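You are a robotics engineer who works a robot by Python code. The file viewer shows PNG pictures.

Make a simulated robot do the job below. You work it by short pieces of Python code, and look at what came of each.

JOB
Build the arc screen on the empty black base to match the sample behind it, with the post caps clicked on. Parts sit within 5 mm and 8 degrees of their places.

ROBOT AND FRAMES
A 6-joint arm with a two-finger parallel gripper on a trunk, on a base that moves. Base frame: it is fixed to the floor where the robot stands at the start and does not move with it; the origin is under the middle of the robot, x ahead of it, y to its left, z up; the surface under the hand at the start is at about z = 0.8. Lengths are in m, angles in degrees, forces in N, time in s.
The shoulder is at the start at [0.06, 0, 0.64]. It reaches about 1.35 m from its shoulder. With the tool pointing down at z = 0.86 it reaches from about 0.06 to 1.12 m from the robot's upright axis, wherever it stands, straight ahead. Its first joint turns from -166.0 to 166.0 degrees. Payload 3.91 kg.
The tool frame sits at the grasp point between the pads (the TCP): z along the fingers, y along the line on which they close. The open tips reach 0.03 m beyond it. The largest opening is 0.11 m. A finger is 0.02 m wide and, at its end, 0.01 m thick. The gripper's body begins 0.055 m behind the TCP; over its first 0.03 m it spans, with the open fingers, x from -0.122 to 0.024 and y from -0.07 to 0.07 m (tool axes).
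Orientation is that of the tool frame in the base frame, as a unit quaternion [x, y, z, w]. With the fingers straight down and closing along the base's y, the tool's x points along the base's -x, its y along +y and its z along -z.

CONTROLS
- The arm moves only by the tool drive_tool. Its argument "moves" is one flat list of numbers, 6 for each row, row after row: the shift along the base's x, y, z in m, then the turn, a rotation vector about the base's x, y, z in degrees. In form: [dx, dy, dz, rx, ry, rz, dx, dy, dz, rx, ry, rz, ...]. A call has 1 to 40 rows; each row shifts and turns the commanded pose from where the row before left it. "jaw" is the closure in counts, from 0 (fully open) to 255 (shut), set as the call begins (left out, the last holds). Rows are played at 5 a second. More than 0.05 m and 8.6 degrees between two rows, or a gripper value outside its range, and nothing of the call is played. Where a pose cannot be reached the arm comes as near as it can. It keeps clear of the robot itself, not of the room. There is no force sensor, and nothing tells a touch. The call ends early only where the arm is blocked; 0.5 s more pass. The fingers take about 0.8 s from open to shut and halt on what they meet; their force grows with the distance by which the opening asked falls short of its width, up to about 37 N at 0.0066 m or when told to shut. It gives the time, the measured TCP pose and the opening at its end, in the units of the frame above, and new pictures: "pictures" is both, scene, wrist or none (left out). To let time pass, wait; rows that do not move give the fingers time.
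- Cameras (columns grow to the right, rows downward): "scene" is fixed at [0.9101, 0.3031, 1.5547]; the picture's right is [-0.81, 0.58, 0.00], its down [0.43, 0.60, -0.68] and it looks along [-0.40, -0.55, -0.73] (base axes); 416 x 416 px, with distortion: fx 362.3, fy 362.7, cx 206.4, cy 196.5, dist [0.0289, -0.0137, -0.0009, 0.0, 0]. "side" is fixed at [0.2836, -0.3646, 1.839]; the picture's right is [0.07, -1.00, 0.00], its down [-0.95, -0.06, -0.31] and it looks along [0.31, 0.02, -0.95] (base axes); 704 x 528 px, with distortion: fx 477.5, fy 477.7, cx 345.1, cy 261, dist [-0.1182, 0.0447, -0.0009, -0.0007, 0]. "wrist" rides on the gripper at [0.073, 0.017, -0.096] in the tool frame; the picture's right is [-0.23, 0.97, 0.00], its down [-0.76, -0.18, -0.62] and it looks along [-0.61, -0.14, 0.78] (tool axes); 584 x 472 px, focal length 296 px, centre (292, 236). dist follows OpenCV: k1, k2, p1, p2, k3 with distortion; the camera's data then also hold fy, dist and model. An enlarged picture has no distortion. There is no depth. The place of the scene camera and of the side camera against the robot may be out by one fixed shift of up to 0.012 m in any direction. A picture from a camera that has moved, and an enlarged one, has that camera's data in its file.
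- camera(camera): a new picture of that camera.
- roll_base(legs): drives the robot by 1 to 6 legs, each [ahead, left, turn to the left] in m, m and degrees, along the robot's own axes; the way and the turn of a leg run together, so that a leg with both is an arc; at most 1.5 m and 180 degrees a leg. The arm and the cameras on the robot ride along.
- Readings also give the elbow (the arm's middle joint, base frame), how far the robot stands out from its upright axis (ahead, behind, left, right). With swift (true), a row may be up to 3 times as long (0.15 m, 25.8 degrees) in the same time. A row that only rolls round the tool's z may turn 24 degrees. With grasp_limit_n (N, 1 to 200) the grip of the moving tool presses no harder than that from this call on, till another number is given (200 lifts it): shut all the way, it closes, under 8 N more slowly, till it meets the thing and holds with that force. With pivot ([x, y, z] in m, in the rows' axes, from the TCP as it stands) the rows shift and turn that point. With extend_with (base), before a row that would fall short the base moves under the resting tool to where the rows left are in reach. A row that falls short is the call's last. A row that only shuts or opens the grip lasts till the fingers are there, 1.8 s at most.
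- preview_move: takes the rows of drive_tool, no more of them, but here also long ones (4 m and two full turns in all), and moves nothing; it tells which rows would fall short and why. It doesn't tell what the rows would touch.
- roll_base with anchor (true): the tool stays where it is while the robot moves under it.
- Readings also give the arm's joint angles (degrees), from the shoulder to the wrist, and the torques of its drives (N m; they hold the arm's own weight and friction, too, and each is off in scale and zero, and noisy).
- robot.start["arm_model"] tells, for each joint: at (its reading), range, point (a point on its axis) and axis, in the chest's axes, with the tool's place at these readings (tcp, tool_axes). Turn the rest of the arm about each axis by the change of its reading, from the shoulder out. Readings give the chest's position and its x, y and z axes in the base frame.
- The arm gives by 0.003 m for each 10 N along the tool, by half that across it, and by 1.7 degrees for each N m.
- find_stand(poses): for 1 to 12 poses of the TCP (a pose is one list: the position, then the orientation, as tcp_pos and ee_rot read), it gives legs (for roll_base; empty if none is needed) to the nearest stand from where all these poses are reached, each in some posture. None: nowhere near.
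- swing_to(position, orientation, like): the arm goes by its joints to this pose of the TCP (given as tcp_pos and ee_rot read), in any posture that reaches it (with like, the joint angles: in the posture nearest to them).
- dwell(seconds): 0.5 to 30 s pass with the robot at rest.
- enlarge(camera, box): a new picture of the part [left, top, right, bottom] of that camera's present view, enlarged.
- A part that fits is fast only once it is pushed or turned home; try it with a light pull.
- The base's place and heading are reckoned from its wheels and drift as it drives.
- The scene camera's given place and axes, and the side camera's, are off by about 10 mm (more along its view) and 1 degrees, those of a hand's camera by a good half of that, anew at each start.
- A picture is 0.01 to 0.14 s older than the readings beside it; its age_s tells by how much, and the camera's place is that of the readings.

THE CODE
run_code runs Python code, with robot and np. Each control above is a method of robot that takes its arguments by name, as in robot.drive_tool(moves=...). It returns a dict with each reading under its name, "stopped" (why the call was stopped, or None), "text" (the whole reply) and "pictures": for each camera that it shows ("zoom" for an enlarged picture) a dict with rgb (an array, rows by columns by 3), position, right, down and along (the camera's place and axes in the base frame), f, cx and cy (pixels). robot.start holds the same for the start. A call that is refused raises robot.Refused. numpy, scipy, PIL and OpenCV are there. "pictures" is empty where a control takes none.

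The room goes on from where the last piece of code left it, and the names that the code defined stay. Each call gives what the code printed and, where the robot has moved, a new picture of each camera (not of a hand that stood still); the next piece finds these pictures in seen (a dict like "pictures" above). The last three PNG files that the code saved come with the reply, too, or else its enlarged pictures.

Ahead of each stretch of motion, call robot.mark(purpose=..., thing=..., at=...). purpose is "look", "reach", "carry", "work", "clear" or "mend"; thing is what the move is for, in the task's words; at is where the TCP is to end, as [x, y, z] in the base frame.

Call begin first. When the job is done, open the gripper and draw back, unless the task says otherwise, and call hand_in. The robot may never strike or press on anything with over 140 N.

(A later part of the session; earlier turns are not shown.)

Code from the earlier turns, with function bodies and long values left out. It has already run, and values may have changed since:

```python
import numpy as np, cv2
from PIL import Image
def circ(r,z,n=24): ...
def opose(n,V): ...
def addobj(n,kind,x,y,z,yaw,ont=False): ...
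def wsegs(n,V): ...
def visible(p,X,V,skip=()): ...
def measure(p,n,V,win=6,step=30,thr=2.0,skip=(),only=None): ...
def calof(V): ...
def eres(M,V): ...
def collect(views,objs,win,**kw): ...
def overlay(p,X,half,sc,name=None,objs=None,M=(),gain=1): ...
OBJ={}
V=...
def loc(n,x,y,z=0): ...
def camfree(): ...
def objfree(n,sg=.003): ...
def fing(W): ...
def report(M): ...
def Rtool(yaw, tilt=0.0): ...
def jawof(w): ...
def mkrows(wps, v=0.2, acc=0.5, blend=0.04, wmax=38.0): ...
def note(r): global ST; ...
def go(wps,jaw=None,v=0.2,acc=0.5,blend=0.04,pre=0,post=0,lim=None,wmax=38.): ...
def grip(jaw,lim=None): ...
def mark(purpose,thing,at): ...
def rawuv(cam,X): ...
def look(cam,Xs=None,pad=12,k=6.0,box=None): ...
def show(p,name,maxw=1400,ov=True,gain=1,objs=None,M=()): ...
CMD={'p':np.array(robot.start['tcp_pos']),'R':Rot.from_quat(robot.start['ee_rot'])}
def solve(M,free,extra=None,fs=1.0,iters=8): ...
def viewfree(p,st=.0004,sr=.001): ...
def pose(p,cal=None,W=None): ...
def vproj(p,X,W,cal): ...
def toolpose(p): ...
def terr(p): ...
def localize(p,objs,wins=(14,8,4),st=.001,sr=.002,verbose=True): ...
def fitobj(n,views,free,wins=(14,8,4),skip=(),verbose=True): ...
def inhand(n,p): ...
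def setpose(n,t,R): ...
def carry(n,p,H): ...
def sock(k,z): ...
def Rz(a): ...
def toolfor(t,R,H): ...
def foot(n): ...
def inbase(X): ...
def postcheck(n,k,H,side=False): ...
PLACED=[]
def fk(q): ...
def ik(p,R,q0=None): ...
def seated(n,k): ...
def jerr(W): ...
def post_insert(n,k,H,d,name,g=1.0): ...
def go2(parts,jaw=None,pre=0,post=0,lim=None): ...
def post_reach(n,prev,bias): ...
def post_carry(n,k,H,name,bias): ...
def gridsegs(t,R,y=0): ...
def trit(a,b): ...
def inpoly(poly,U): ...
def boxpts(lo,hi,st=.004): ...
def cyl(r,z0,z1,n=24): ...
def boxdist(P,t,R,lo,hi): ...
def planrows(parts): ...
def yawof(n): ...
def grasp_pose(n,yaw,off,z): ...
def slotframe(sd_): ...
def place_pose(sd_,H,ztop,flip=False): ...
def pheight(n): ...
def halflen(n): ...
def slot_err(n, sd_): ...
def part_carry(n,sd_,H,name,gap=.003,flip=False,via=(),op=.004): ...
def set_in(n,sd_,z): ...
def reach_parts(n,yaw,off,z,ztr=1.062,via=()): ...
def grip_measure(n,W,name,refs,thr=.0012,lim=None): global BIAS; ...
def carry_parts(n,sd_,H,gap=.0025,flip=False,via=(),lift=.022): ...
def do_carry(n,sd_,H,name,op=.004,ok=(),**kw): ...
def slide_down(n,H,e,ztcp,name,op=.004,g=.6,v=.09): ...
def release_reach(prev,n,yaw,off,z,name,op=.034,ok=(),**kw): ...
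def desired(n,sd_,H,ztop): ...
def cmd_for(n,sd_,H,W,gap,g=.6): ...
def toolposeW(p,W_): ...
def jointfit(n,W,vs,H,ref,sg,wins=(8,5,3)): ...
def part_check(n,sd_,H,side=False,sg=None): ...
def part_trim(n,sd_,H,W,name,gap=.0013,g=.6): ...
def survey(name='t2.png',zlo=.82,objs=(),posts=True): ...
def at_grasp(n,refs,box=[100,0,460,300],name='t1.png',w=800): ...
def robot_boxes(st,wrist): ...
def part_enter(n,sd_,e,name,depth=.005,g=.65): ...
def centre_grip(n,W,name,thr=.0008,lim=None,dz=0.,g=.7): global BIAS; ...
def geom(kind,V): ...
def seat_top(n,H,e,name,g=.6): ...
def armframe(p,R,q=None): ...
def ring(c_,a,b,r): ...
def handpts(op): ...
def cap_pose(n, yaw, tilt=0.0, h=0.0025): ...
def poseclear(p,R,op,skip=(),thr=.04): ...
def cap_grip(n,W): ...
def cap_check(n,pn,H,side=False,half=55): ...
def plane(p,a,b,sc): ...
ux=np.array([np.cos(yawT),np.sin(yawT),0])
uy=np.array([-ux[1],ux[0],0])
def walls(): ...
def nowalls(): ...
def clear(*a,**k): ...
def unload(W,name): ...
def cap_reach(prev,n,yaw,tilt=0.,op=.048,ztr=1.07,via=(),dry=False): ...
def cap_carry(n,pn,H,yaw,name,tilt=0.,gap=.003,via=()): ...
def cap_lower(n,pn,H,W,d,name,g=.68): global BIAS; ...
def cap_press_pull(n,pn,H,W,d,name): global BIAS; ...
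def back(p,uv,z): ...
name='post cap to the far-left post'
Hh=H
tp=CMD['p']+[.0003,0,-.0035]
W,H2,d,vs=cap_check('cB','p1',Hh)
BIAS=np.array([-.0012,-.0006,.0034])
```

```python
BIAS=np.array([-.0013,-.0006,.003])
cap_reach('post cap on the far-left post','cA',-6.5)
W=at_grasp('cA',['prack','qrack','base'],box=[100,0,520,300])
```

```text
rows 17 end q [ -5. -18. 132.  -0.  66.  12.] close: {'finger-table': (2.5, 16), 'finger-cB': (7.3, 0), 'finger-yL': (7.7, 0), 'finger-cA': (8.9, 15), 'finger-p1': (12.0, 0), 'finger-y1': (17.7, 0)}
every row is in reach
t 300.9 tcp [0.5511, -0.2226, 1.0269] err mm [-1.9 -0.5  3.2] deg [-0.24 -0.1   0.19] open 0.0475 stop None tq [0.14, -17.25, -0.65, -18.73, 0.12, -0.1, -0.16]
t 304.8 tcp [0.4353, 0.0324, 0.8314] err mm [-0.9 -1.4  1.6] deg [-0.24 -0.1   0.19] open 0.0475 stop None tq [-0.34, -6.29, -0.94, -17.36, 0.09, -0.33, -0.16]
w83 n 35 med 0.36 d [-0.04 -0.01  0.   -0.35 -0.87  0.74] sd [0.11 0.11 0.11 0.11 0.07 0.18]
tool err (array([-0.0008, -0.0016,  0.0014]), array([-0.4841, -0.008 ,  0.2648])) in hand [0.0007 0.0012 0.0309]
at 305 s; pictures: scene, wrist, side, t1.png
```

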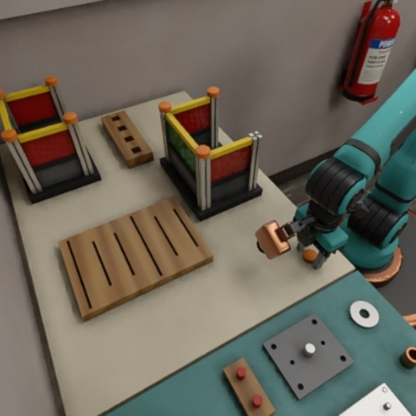

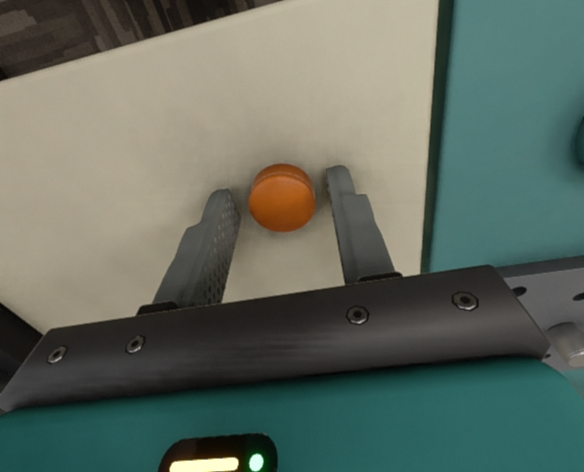

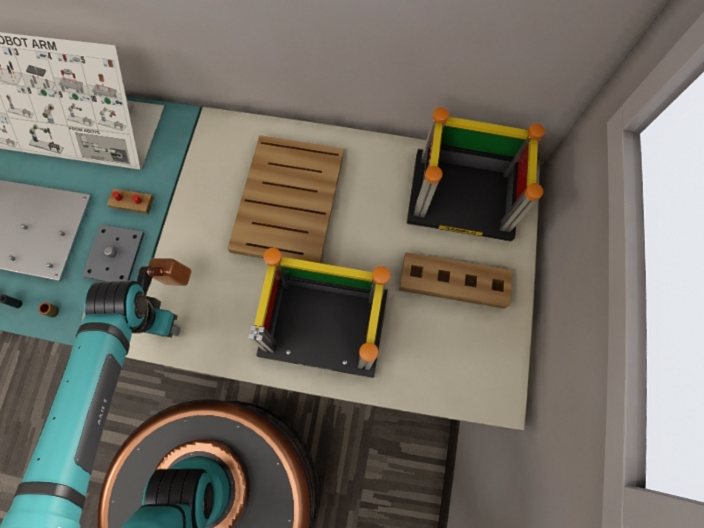

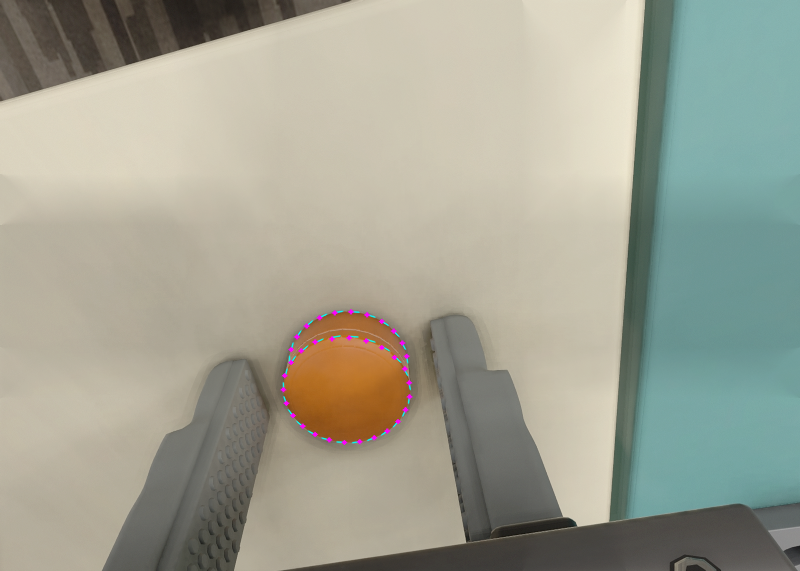

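```python
name='post cap to the near-left post'
H=cap_grip('cA',W)
BIAS=np.array([-.0010,-.0018,.003])
cap_carry('cA','p2',H,-6.5,name)
W,H,d,vs=cap_check('cA','p2',H)
```

```text
t 305.5 tcp [0.4356, 0.0322, 0.8316] err mm [-0.6 -1.6  1.8] deg [-0.24 -0.1   0.19] open 0.0307 stop None tq [-0.24, -5.17, -1.03, -17.57, -0.04, -0.23, -0.16]
rows 19 end q [ 30. -18. 110.  -0.  88. -24.] close: {'held-p2': (3.0, 18), 'held-table': (3.9, 0), 'finger-table': (5.0, 0), 'finger-p2': (12.6, 18), 'held-y1': (15.3, 18), 'finger-y1': (18.9, 18)}
t 310.0 tcp [0.4146, -0.2091, 1.0376] err mm [ 0.3 -2.3  3.2] deg [-0.24 -0.1   0.19] open 0.0307 stop None tq [0.07, -6.27, -1.01, -18.73, 0.08, -0.21, -0.19]
w84 n 150 med 0.62 d [ 0.08 -0.04  0.11  1.11 -0.14  0.89] sd [0.02 0.03 0.02 0.1  0.06 0.15]
by hand [ 0.83 -0.57 13.25]
cA [ 0.4129 -0.209   1.007 ] [-0.03  1.19  0.02] w84:25/0.38 scene:9/0.70
cap-post top mm [ 0.23 -0.4  13.49] H [0.0013 0.0001 0.0306] tool err (array([-0.0001, -0.0022,  0.0032]), array([-0.2968,  0.044 ,  0.2965]))
at 310 s; pictures: scene, wrist, side, t1.png
```

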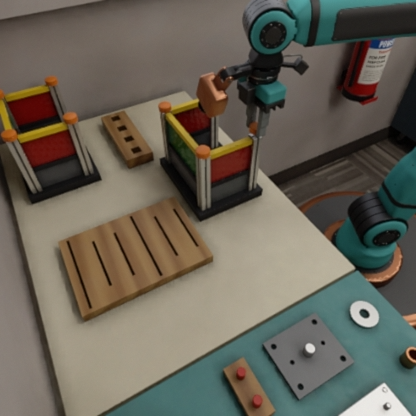

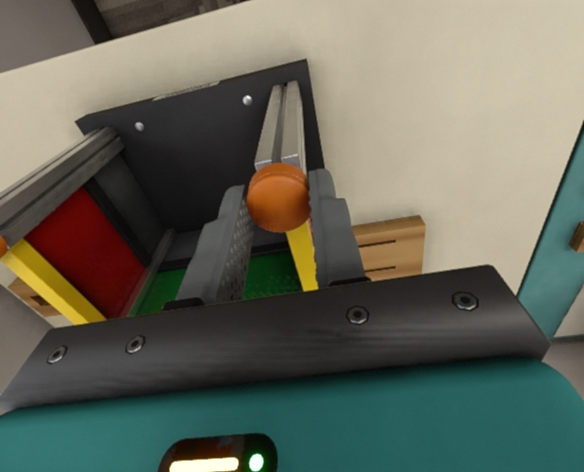

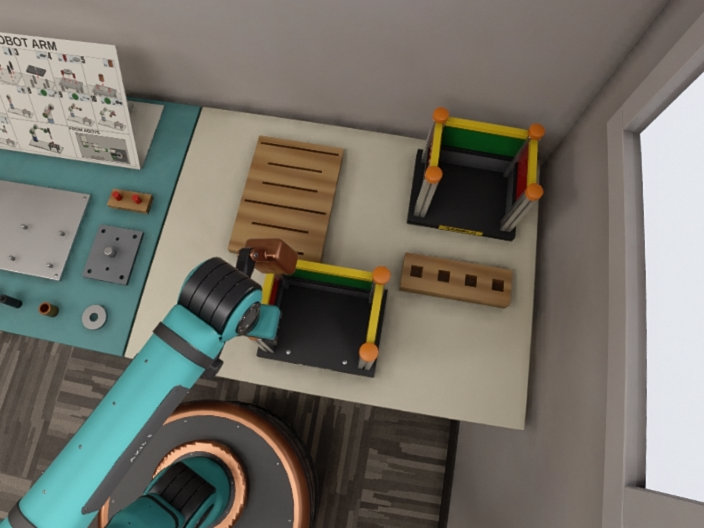

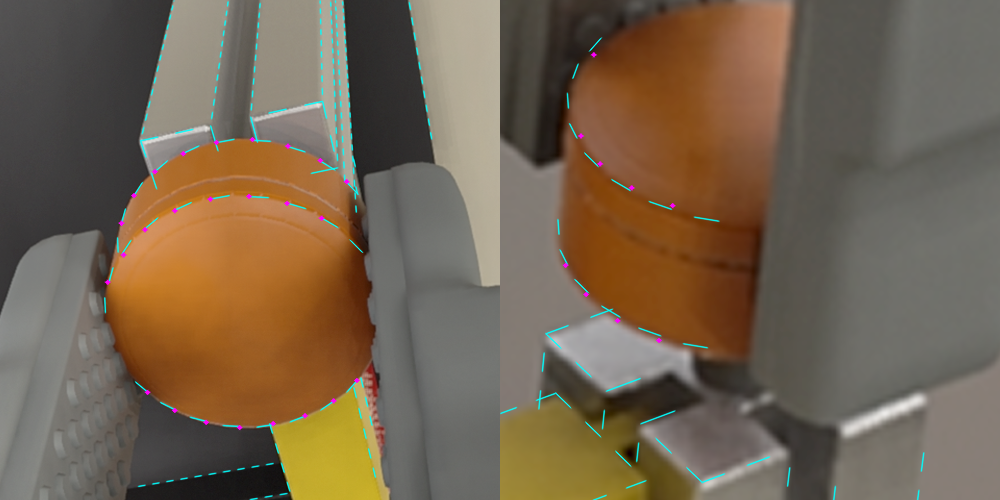

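```python
Hh=H;W,H,d,vs=cap_lower('cA','p2',Hh,W,d,name,g=.7)
```

```text
t 312.0 tcp [0.4125, -0.208, 1.027] err mm [-1.6 -1.4  4.1] deg [-0.24 -0.1   0.19] open 0.0307 stop None tq [0.16, -5.63, -0.95, -17.46, 0.1, -0.25, -0.28]
w85 n 151 med 0.61 d [ 0.12  0.06  0.07  1.08 -0.78  0.55] sd [0.02 0.05 0.02 0.17 0.06 0.18]
by hand [-1.   -0.34  2.21]
cA [ 0.4117 -0.209   0.9955] [-0.23  1.41  0.02] w85:23/0.29 scene:10/0.68
cap-post top mm [-0.92 -0.41  1.99] H [0.0012 0.0001 0.0308] tool err (array([-0.0012, -0.0024,  0.0034]), array([-0.282 ,  0.0881,  0.2964]))
at 312 s; pictures: scene, wrist, side, t1.png
```

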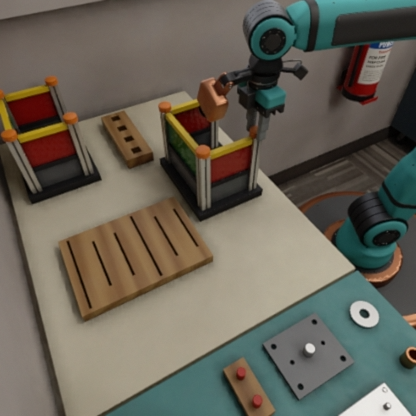

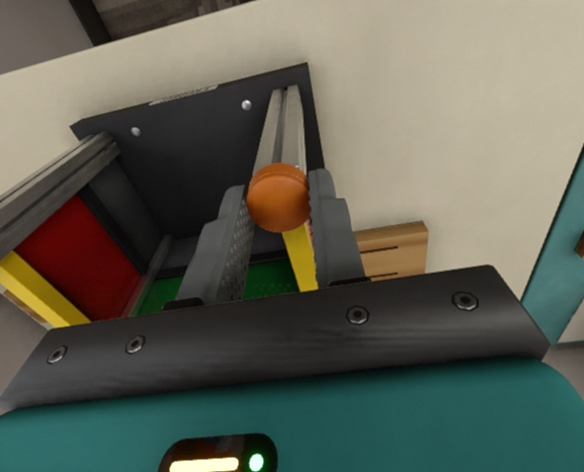

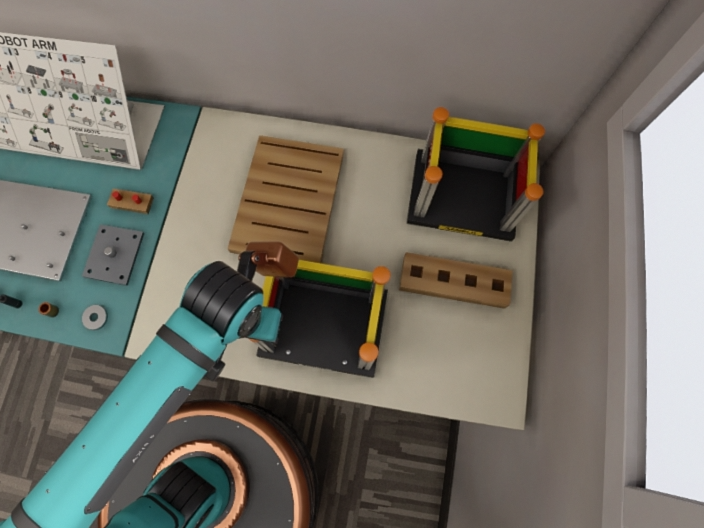

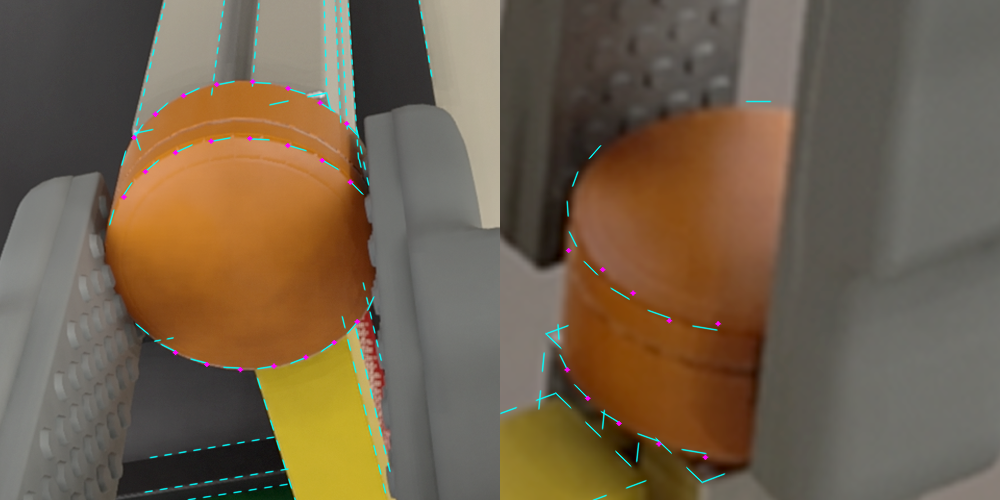

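```python
W,d=cap_press_pull('cA','p2',Hh,W,d,'post cap on the near-left post')
```

```text
t 313.8 tcp [0.4132, -0.2068, 1.0252] err mm [-1.5 -0.5 12.7] deg [-0.25 -0.33  0.31] open 0.0307 stop None tq [0.21, 2.55, -0.96, -4.84, 0.11, -0.02, -0.23]
w86 n 151 med 0.51 d [0.09 0.05 0.12 0.93 0.22 0.37] sd [0.02 0.05 0.02 0.16 0.06 0.2 ]
by hand [-0.79 -0.    0.82]
cA [ 0.4119 -0.2086  0.9942] [-0.12  1.16  0.06] w86:25/0.30 scene:10/0.61
cap-post top mm [-0.77 -0.04  0.69] H [0.0013 0.0001 0.0307] tool err (array([-0.0017, -0.0023,  0.0124]), array([-0.2796, -0.1744,  0.3318]))
t 314.9 tcp [0.4136, -0.2063, 1.0267] err mm [-1.1  0.   1.6] deg [-0.47 -0.2   0.19] open 0.0307 stop None tq [0.37, -6.46, -1.41, -19.29, 0.11, -0.06, -0.2]
w87 n 158 med 0.57 d [ 0.17  0.01  0.09  0.11 -1.18 -0.07] sd [0.02 0.05 0.02 0.16 0.06 0.19]
by hand [-1.17  0.19  2.14]
cA [ 0.4115 -0.2084  0.9953] [-0.1  1.1  0.1] w87:25/0.28 scene:10/0.88
cap-post top mm [-1.08  0.14  1.84] H [0.0012 0.0001 0.0308] tool err (array([-0.0021, -0.0022,  0.0011]), array([-0.2618, -0.1708,  0.3697]))
at 315 s; pictures: scene, wrist, side, t1.png
```

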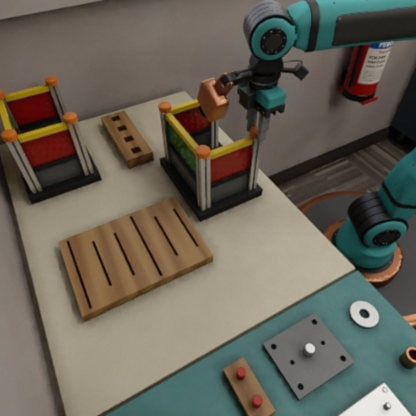

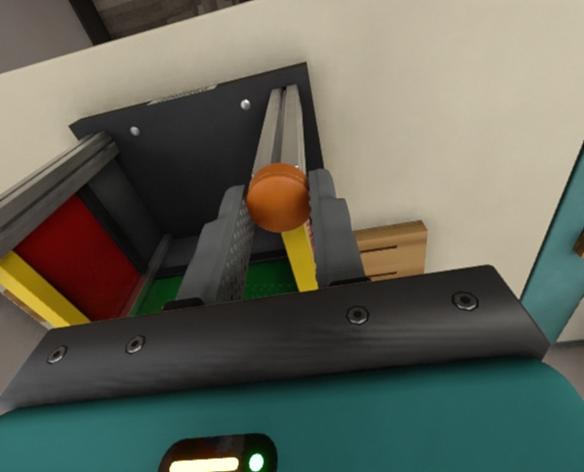

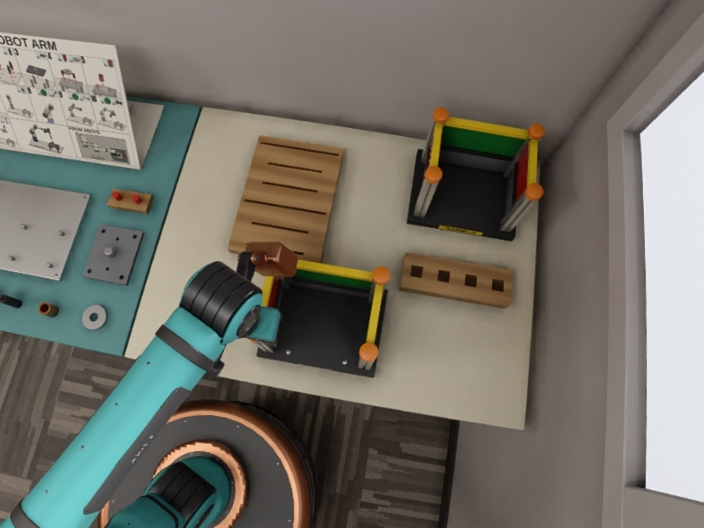

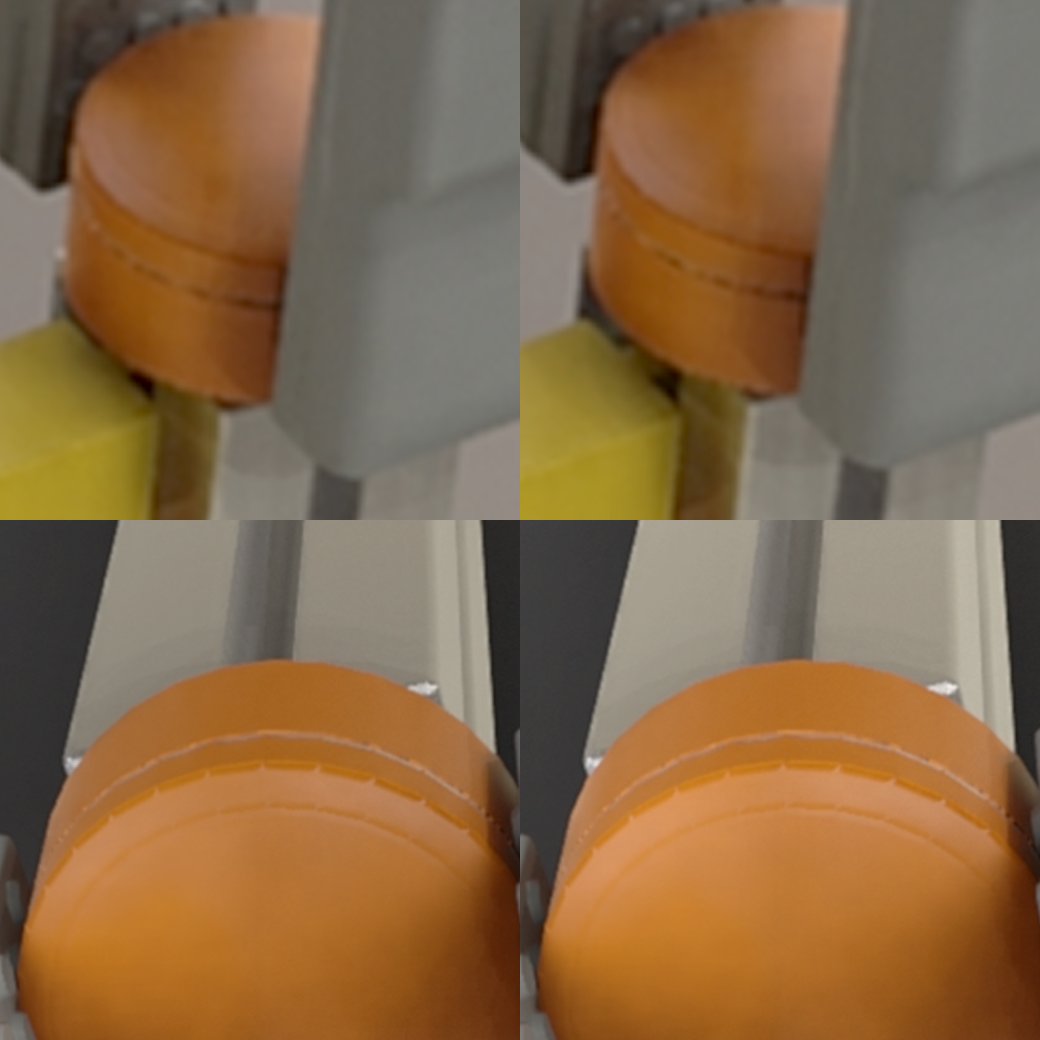

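```python
tp=CMD['p']+[.0005,0,-.0036]
mark('work','seat the near-left post again',tp+BIAS);go([(tp,None)],v=.03,acc=.1,post=1)
W,H2,d,vs=cap_check('cA','p2',Hh)
setpose('cA',np.r_[opose('p2',V)[0][:2],.994],Rz(0));PLACED.append('cA')
parts=[([(np.r_[CMD['p'][:2],1.10],None,.035),(np.array([.42,-.02,1.13]),None)],dict(v=.2,acc=.33))]
print(clear(parts,.06));print(robot.preview_move(moves=[float(x) for x in planrows(parts).ravel()])['text'])
```

```text
t 315.6 tcp [0.4124, -0.2081, 1.0252] err mm [-2.8 -1.8  3.7] deg [-0.24 -0.22  0.19] open 0.0307 stop None tq [-0.04, -5.76, -0.62, -18.18, 0.02, -0.12, -0.35]
w88 n 147 med 0.49 d [ 0.03 -0.03  0.04  0.71  0.31  0.22] sd [0.02 0.05 0.02 0.17 0.06 0.19]
by hand [-0.51 -0.15  0.92]
cA [ 0.412  -0.2087  0.9944] [-0.06  1.22  0.01] w88:26/0.35 scene:11/0.52
cap-post top mm [-0.59 -0.15  0.89] H [0.0013 0.0001 0.0306] tool err (array([-0.0019, -0.0025,  0.0035]), array([-0.2271, -0.0206,  0.2814]))
rows 10 end q [  3. -22. 103.  -0.  99.   3.] close: {'finger-cA': (14.8, 0), 'finger-p2': (18.4, 0)}
{('finger', 'p2'): (np.float64(0.018381726924439686), 0), ('finger', 'cA'): (np.float64(0.014795909486280937), 0)}
every row is in reach
at 316 s; pictures: scene, wrist, side, t1.png
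```

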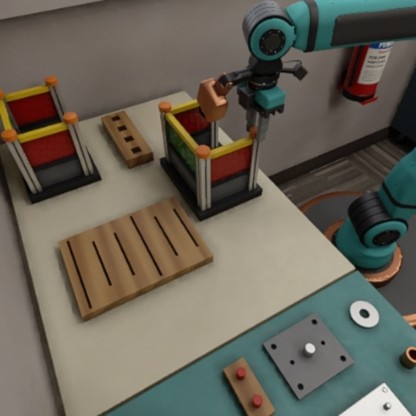

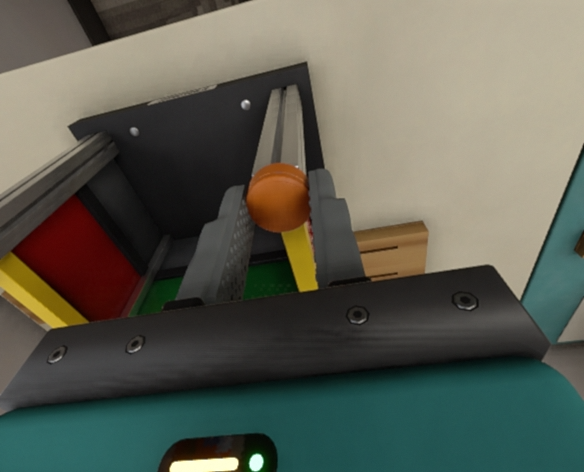

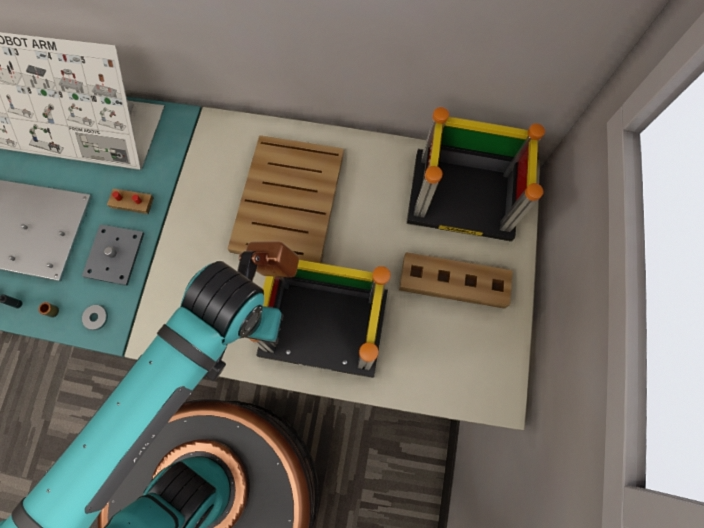

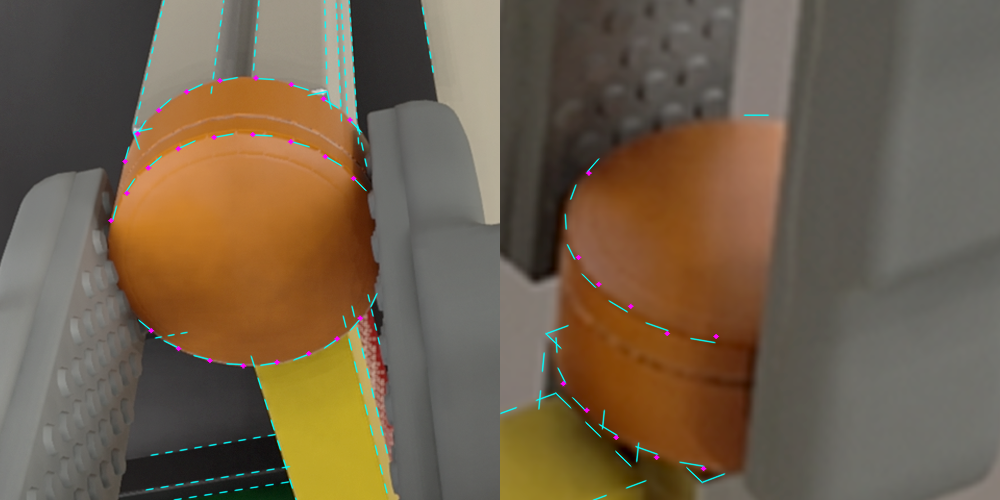

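```python
mark('clear','arc screen',np.array([.42,-.02,1.13])+BIAS)
grip(jawof(.06))
go([(np.r_[CMD['p'][:2],1.10],None,.035),(np.array([.42,-.02,1.13]),None)],v=.2,acc=.33,jaw=0,post=1)
print(list(OBJ.keys()))
Image.fromarray(np.zeros((8,8,3),np.uint8)).save('t1.png')
```

```text
t 316.2 tcp [0.4137, -0.2068, 1.0256] err mm [-1.5 -0.5  4.1] deg [-0.24 -0.1   0.19] open 0.0598 stop None tq [-0.19, -6.65, -0.64, -18.19, 0.09, -0.3, -0.2]
t 318.6 tcp [0.4204, -0.0216, 1.1322] err mm [ 0.4 -1.6  2.2] deg [-0.59 -0.31  0.31] open 0.11 stop None tq [0.32, -3.02, -0.59, -18.42, 0.11, -0.18, -0.25]
['base', 'prack', 'qrack', 'sample', 'p1', 'p2', 'p3', 'p4', 'sp1', 'scap1', 'sp2', 'scap2', 'sp3', 'scap3', 'sp4', 'scap4', 'g1', 'g2', 'gL', 'r1', 'r2', 'G', 'k1', 'k2', 'kL', 'y1', 'y2', 'yL', 'cA', 'cB', 'cC', 'cD', 'sgL', 'skL', 'scL', 'syL', 'sgR', 'skR', 'scR', 'syR', 'sgB', 'skB', 'scB', 'syB']
at 319 s; pictures: scene, wrist, side, t1.png
```

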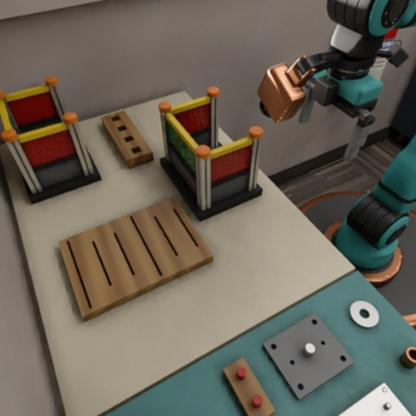

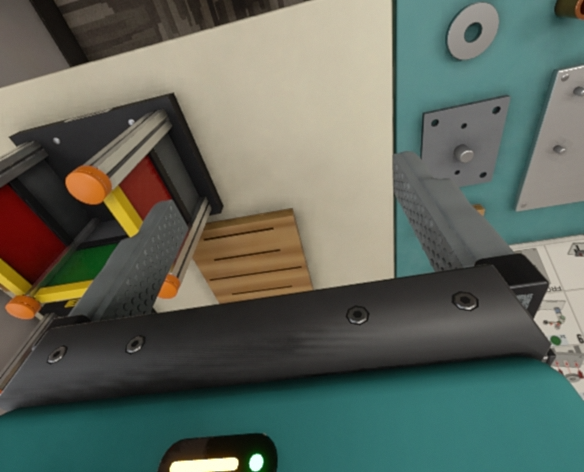

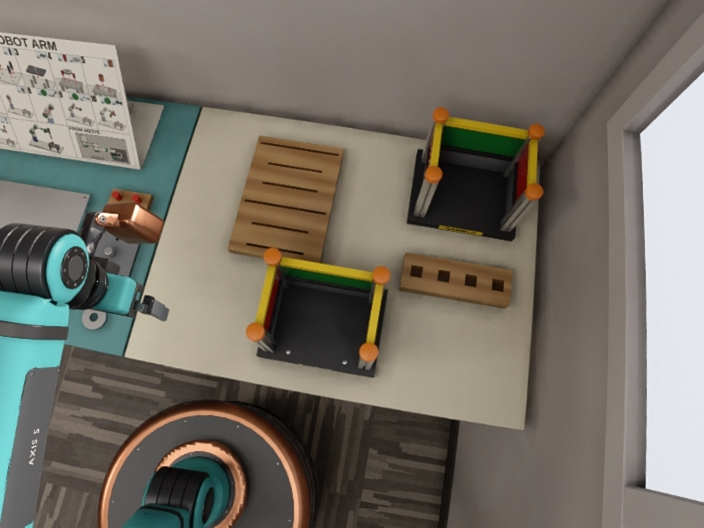

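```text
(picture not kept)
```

```python
Sp,Cp=survey('t1.png',zlo=.80,objs=['cA','cB','cC','cD','y1','y2','yL','r1','r2','G','k1','k2','kL'])
for n in ['scap1','scap2','scap3','scap4','syL','syR','syB','scL','scR','scB','skL','skR','skB','sgL','sgR','sgB','g1','g2','gL']: print(n,opose(n,V)[0].round(4))
sp=[opose(n,V)[0]+[dx,dy,z-.994] for n in ('scap1','scap2','scap3','scap4') for z in (.8,1.02) for dx in(-.03,.03) for dy in (-.02,.02)]
Ss=look('side',sp,pad=4)
def rs(a,h,g=1.5):
    im=Image.fromarray(np.clip(a.astype(float)*g,0,255).astype(np.uint8));return np.array(im.resize((int(im.width*h/im.height),h),Image.LANCZOS))
Cs=look('scene',box=[0,66,112,212])
Image.fromarray(np.hstack([rs(Sp['rgb'],850),rs(Ss['rgb'],850)])).save('t2.png')
Image.fromarray(np.hstack([rs(Cp['rgb'],900),rs(Cs['rgb'],900)])).save('t3.png')
```

```text
p1 top off [-0.24  0.19 -0.32] [-0.01 -0.02 -6.48] [6, 62]
p2 top off [-0.28 -0.51 -0.02] [-0.06  0.04 -6.44] [15, 40]
p3 top off [ 0.09 -0.13 -0.27] [ 0.07 -0.02 -6.7 ] [2, 42]
p4 top off [-0.02  0.49 -0.53] [ 0.02 -0.04 -5.75] [8, 38]
cA [ 0.4125 -0.2086  0.9942] [-0.2   0.01 -0.  ] side:37/0.35 scene:30/0.29
cB [ 0.5515 -0.2239  0.9942] [-0.01 -0.01 -0.  ] side:36/0.26 scene:37/0.21
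cC [ 0.529  -0.4228  0.9941] [-0.09  0.07 -0.  ] side:37/0.19 scene:24/0.16
cD [ 0.3903 -0.4069  0.9943] [-0.16  0.1  -0.  ] side:40/0.46 scene:21/0.11
y1 [ 0.4819 -0.2164  0.9775] [-0.14  0.03 -6.47] side:34/0.18 scene:25/0.20
y2 [ 0.4599 -0.4149  0.9775] [-0.19  0.07 -6.47] side:33/0.77 scene:22/0.17
yL [ 0.5399 -0.3234  0.9774] [-0.43 -0.01 83.53] side:44/0.25 scene:26/0.22
r1 [ 0.4596 -0.4147  0.9778] [-0.11  0.11 -6.3 ] scene:3/0.01
r2 [ 0.482  -0.2164  0.9778] [ 0.1  -0.03 -6.29] side:9/0.09 scene:7/0.03
G [ 0.5398 -0.3233  0.9777] [-0.18 -0.01 83.51] side:12/0.01 scene:6/0.03
k1 [ 0.4595 -0.4169  0.8817] [-0.63  0.01 -6.39] side:16/0.22 scene:7/0.27
k2 [ 0.4818 -0.2165  0.8845] [-0.12  0.06 -6.36] side:18/0.14 scene:14/0.75
kL [ 0.5404 -0.3231  0.8836] [ 0.24  0.02 83.72] side:30/0.10 scene:16/0.29
scap1 [ 0.7396 -0.5169  0.994 ]
scap2 [ 0.8784 -0.5325  0.994 ]
scap3 [ 0.717  -0.7154  0.994 ]
scap4 [ 0.8559 -0.731   0.994 ]
syL [ 0.8092 -0.5246  0.9784]
syR [ 0.7865 -0.7231  0.9785]
syB [ 0.8672 -0.6308  0.9785]
scL [ 0.8087 -0.525   0.976 ]
scR [ 0.7864 -0.7238  0.976 ]
scB [ 0.8671 -0.6322  0.976 ]
skL [ 0.8087 -0.525   0.882 ]
skR [ 0.7864 -0.7238  0.882 ]
skB [ 0.8671 -0.6322  0.882 ]
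sgL [ 0.8087 -0.525   0.882 ]
sgR [ 0.7864 -0.7238  0.882 ]
sgB [ 0.8671 -0.6322  0.882 ]
g1 [ 0.4822 -0.2164  0.884 ]
g2 [ 0.4596 -0.4149  0.884 ]
gL [ 0.5402 -0.3236  0.884 ]
at 319 s; pictures: t1.png, t2.png, t3.png
```

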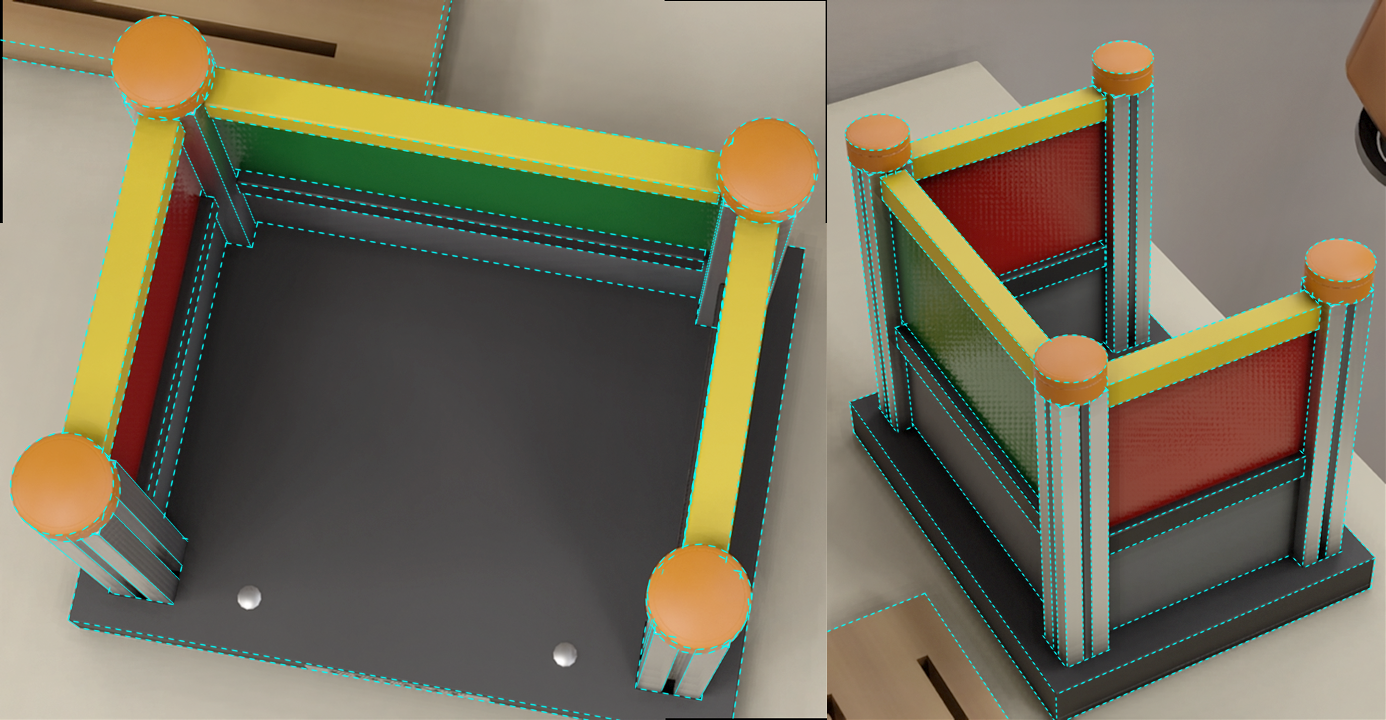

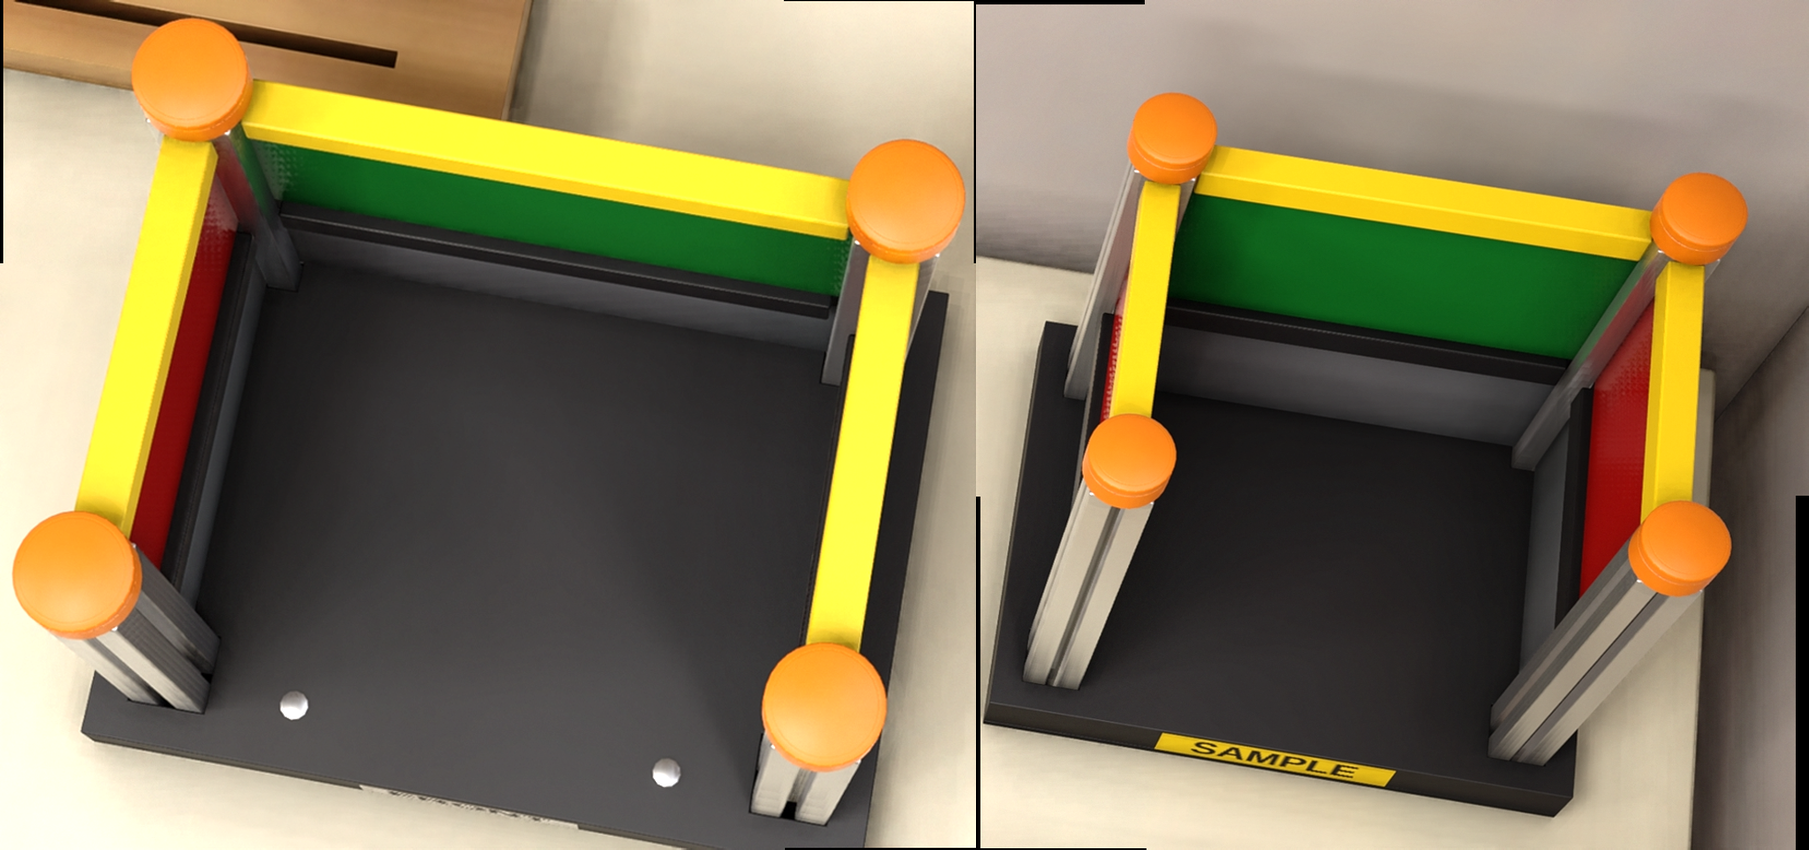

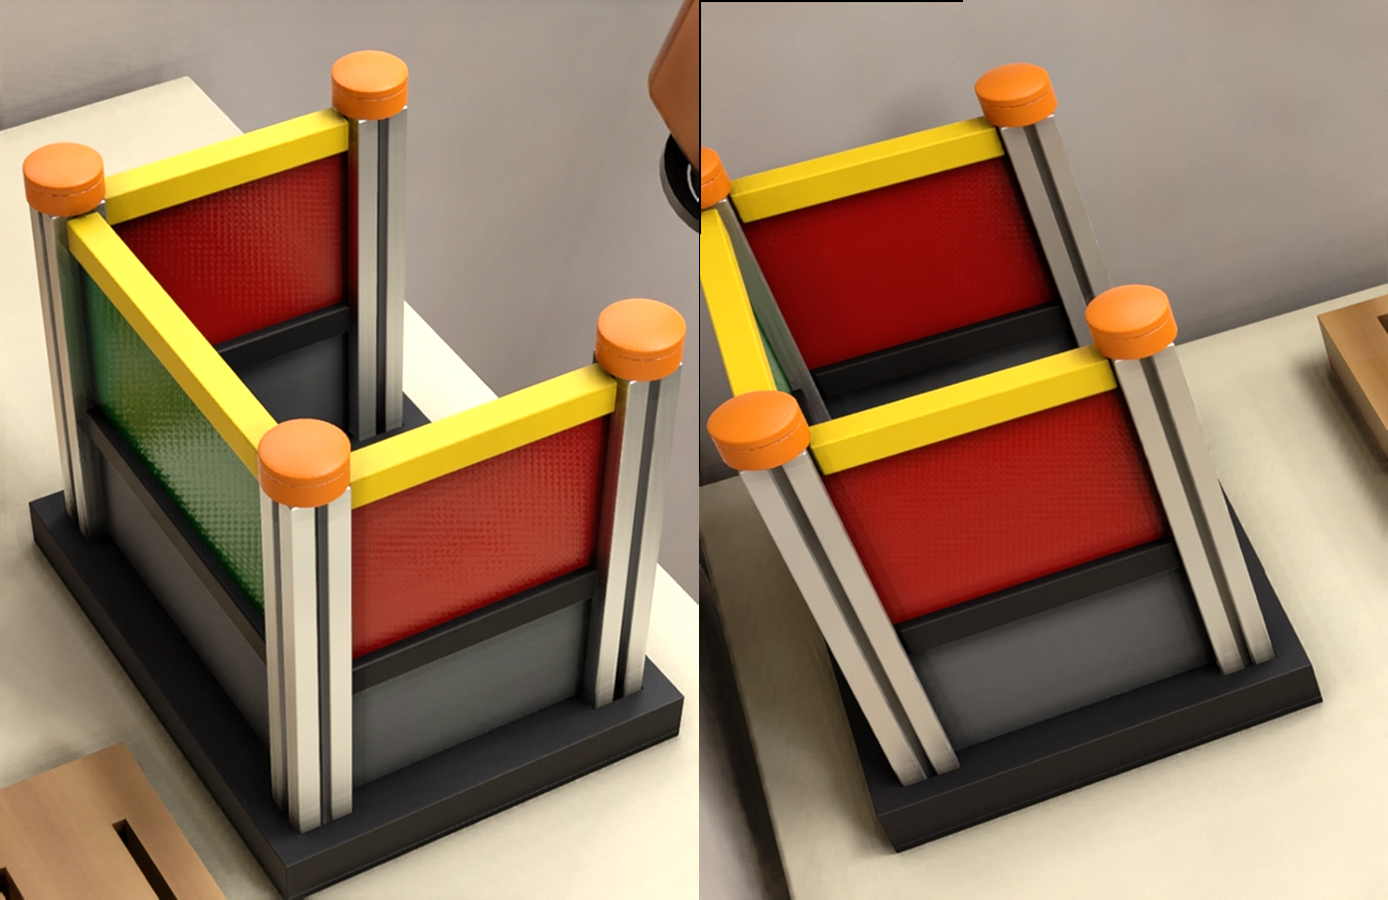

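```python
a=robot.start['pictures'];now={c:robot.camera(camera=c)['pictures'][c]['rgb'] for c in('side','scene')}
top=np.hstack([a['side']['rgb'],now['side']]) if 'side' in a else now['side']
Image.fromarray(top).save('t1.png')
Image.fromarray(np.hstack([a['scene']['rgb'],now['scene']])).save('t2.png')
pt=(sock('NL',.81)+sock('NR',.81))/2-ux*.02
q=look('side',[pt+uy*.045,pt-uy*.045],pad=4);im=Image.fromarray(q['rgb']).rotate(8.5,Image.BICUBIC);h=im.height//2
im.crop((0,h-35,im.width,h+35)).resize((im.width*3,560),Image.BICUBIC).save('t3.png')
```

```text
at 319 s; pictures: t1.png, t2.png
```

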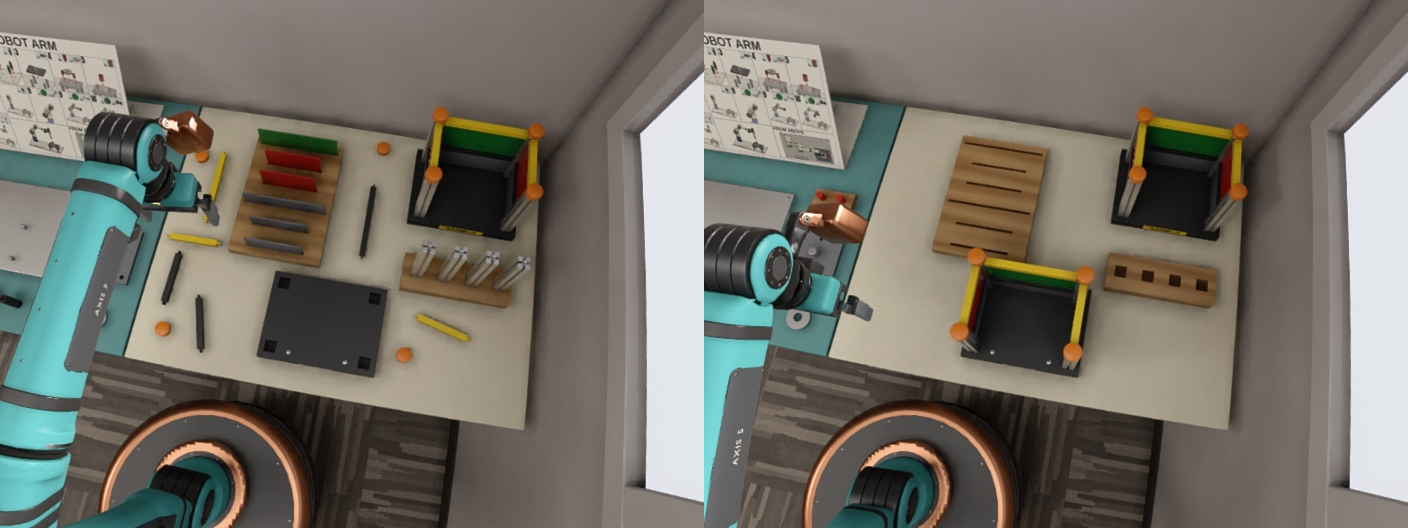

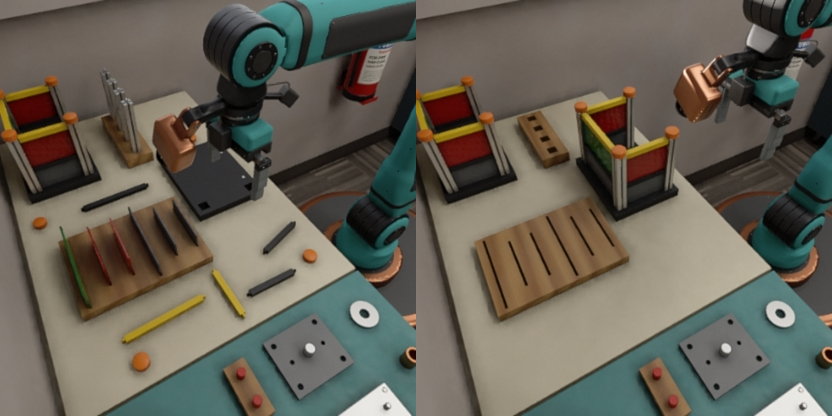

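Request:
hand_in()

```text
Handed in.
```

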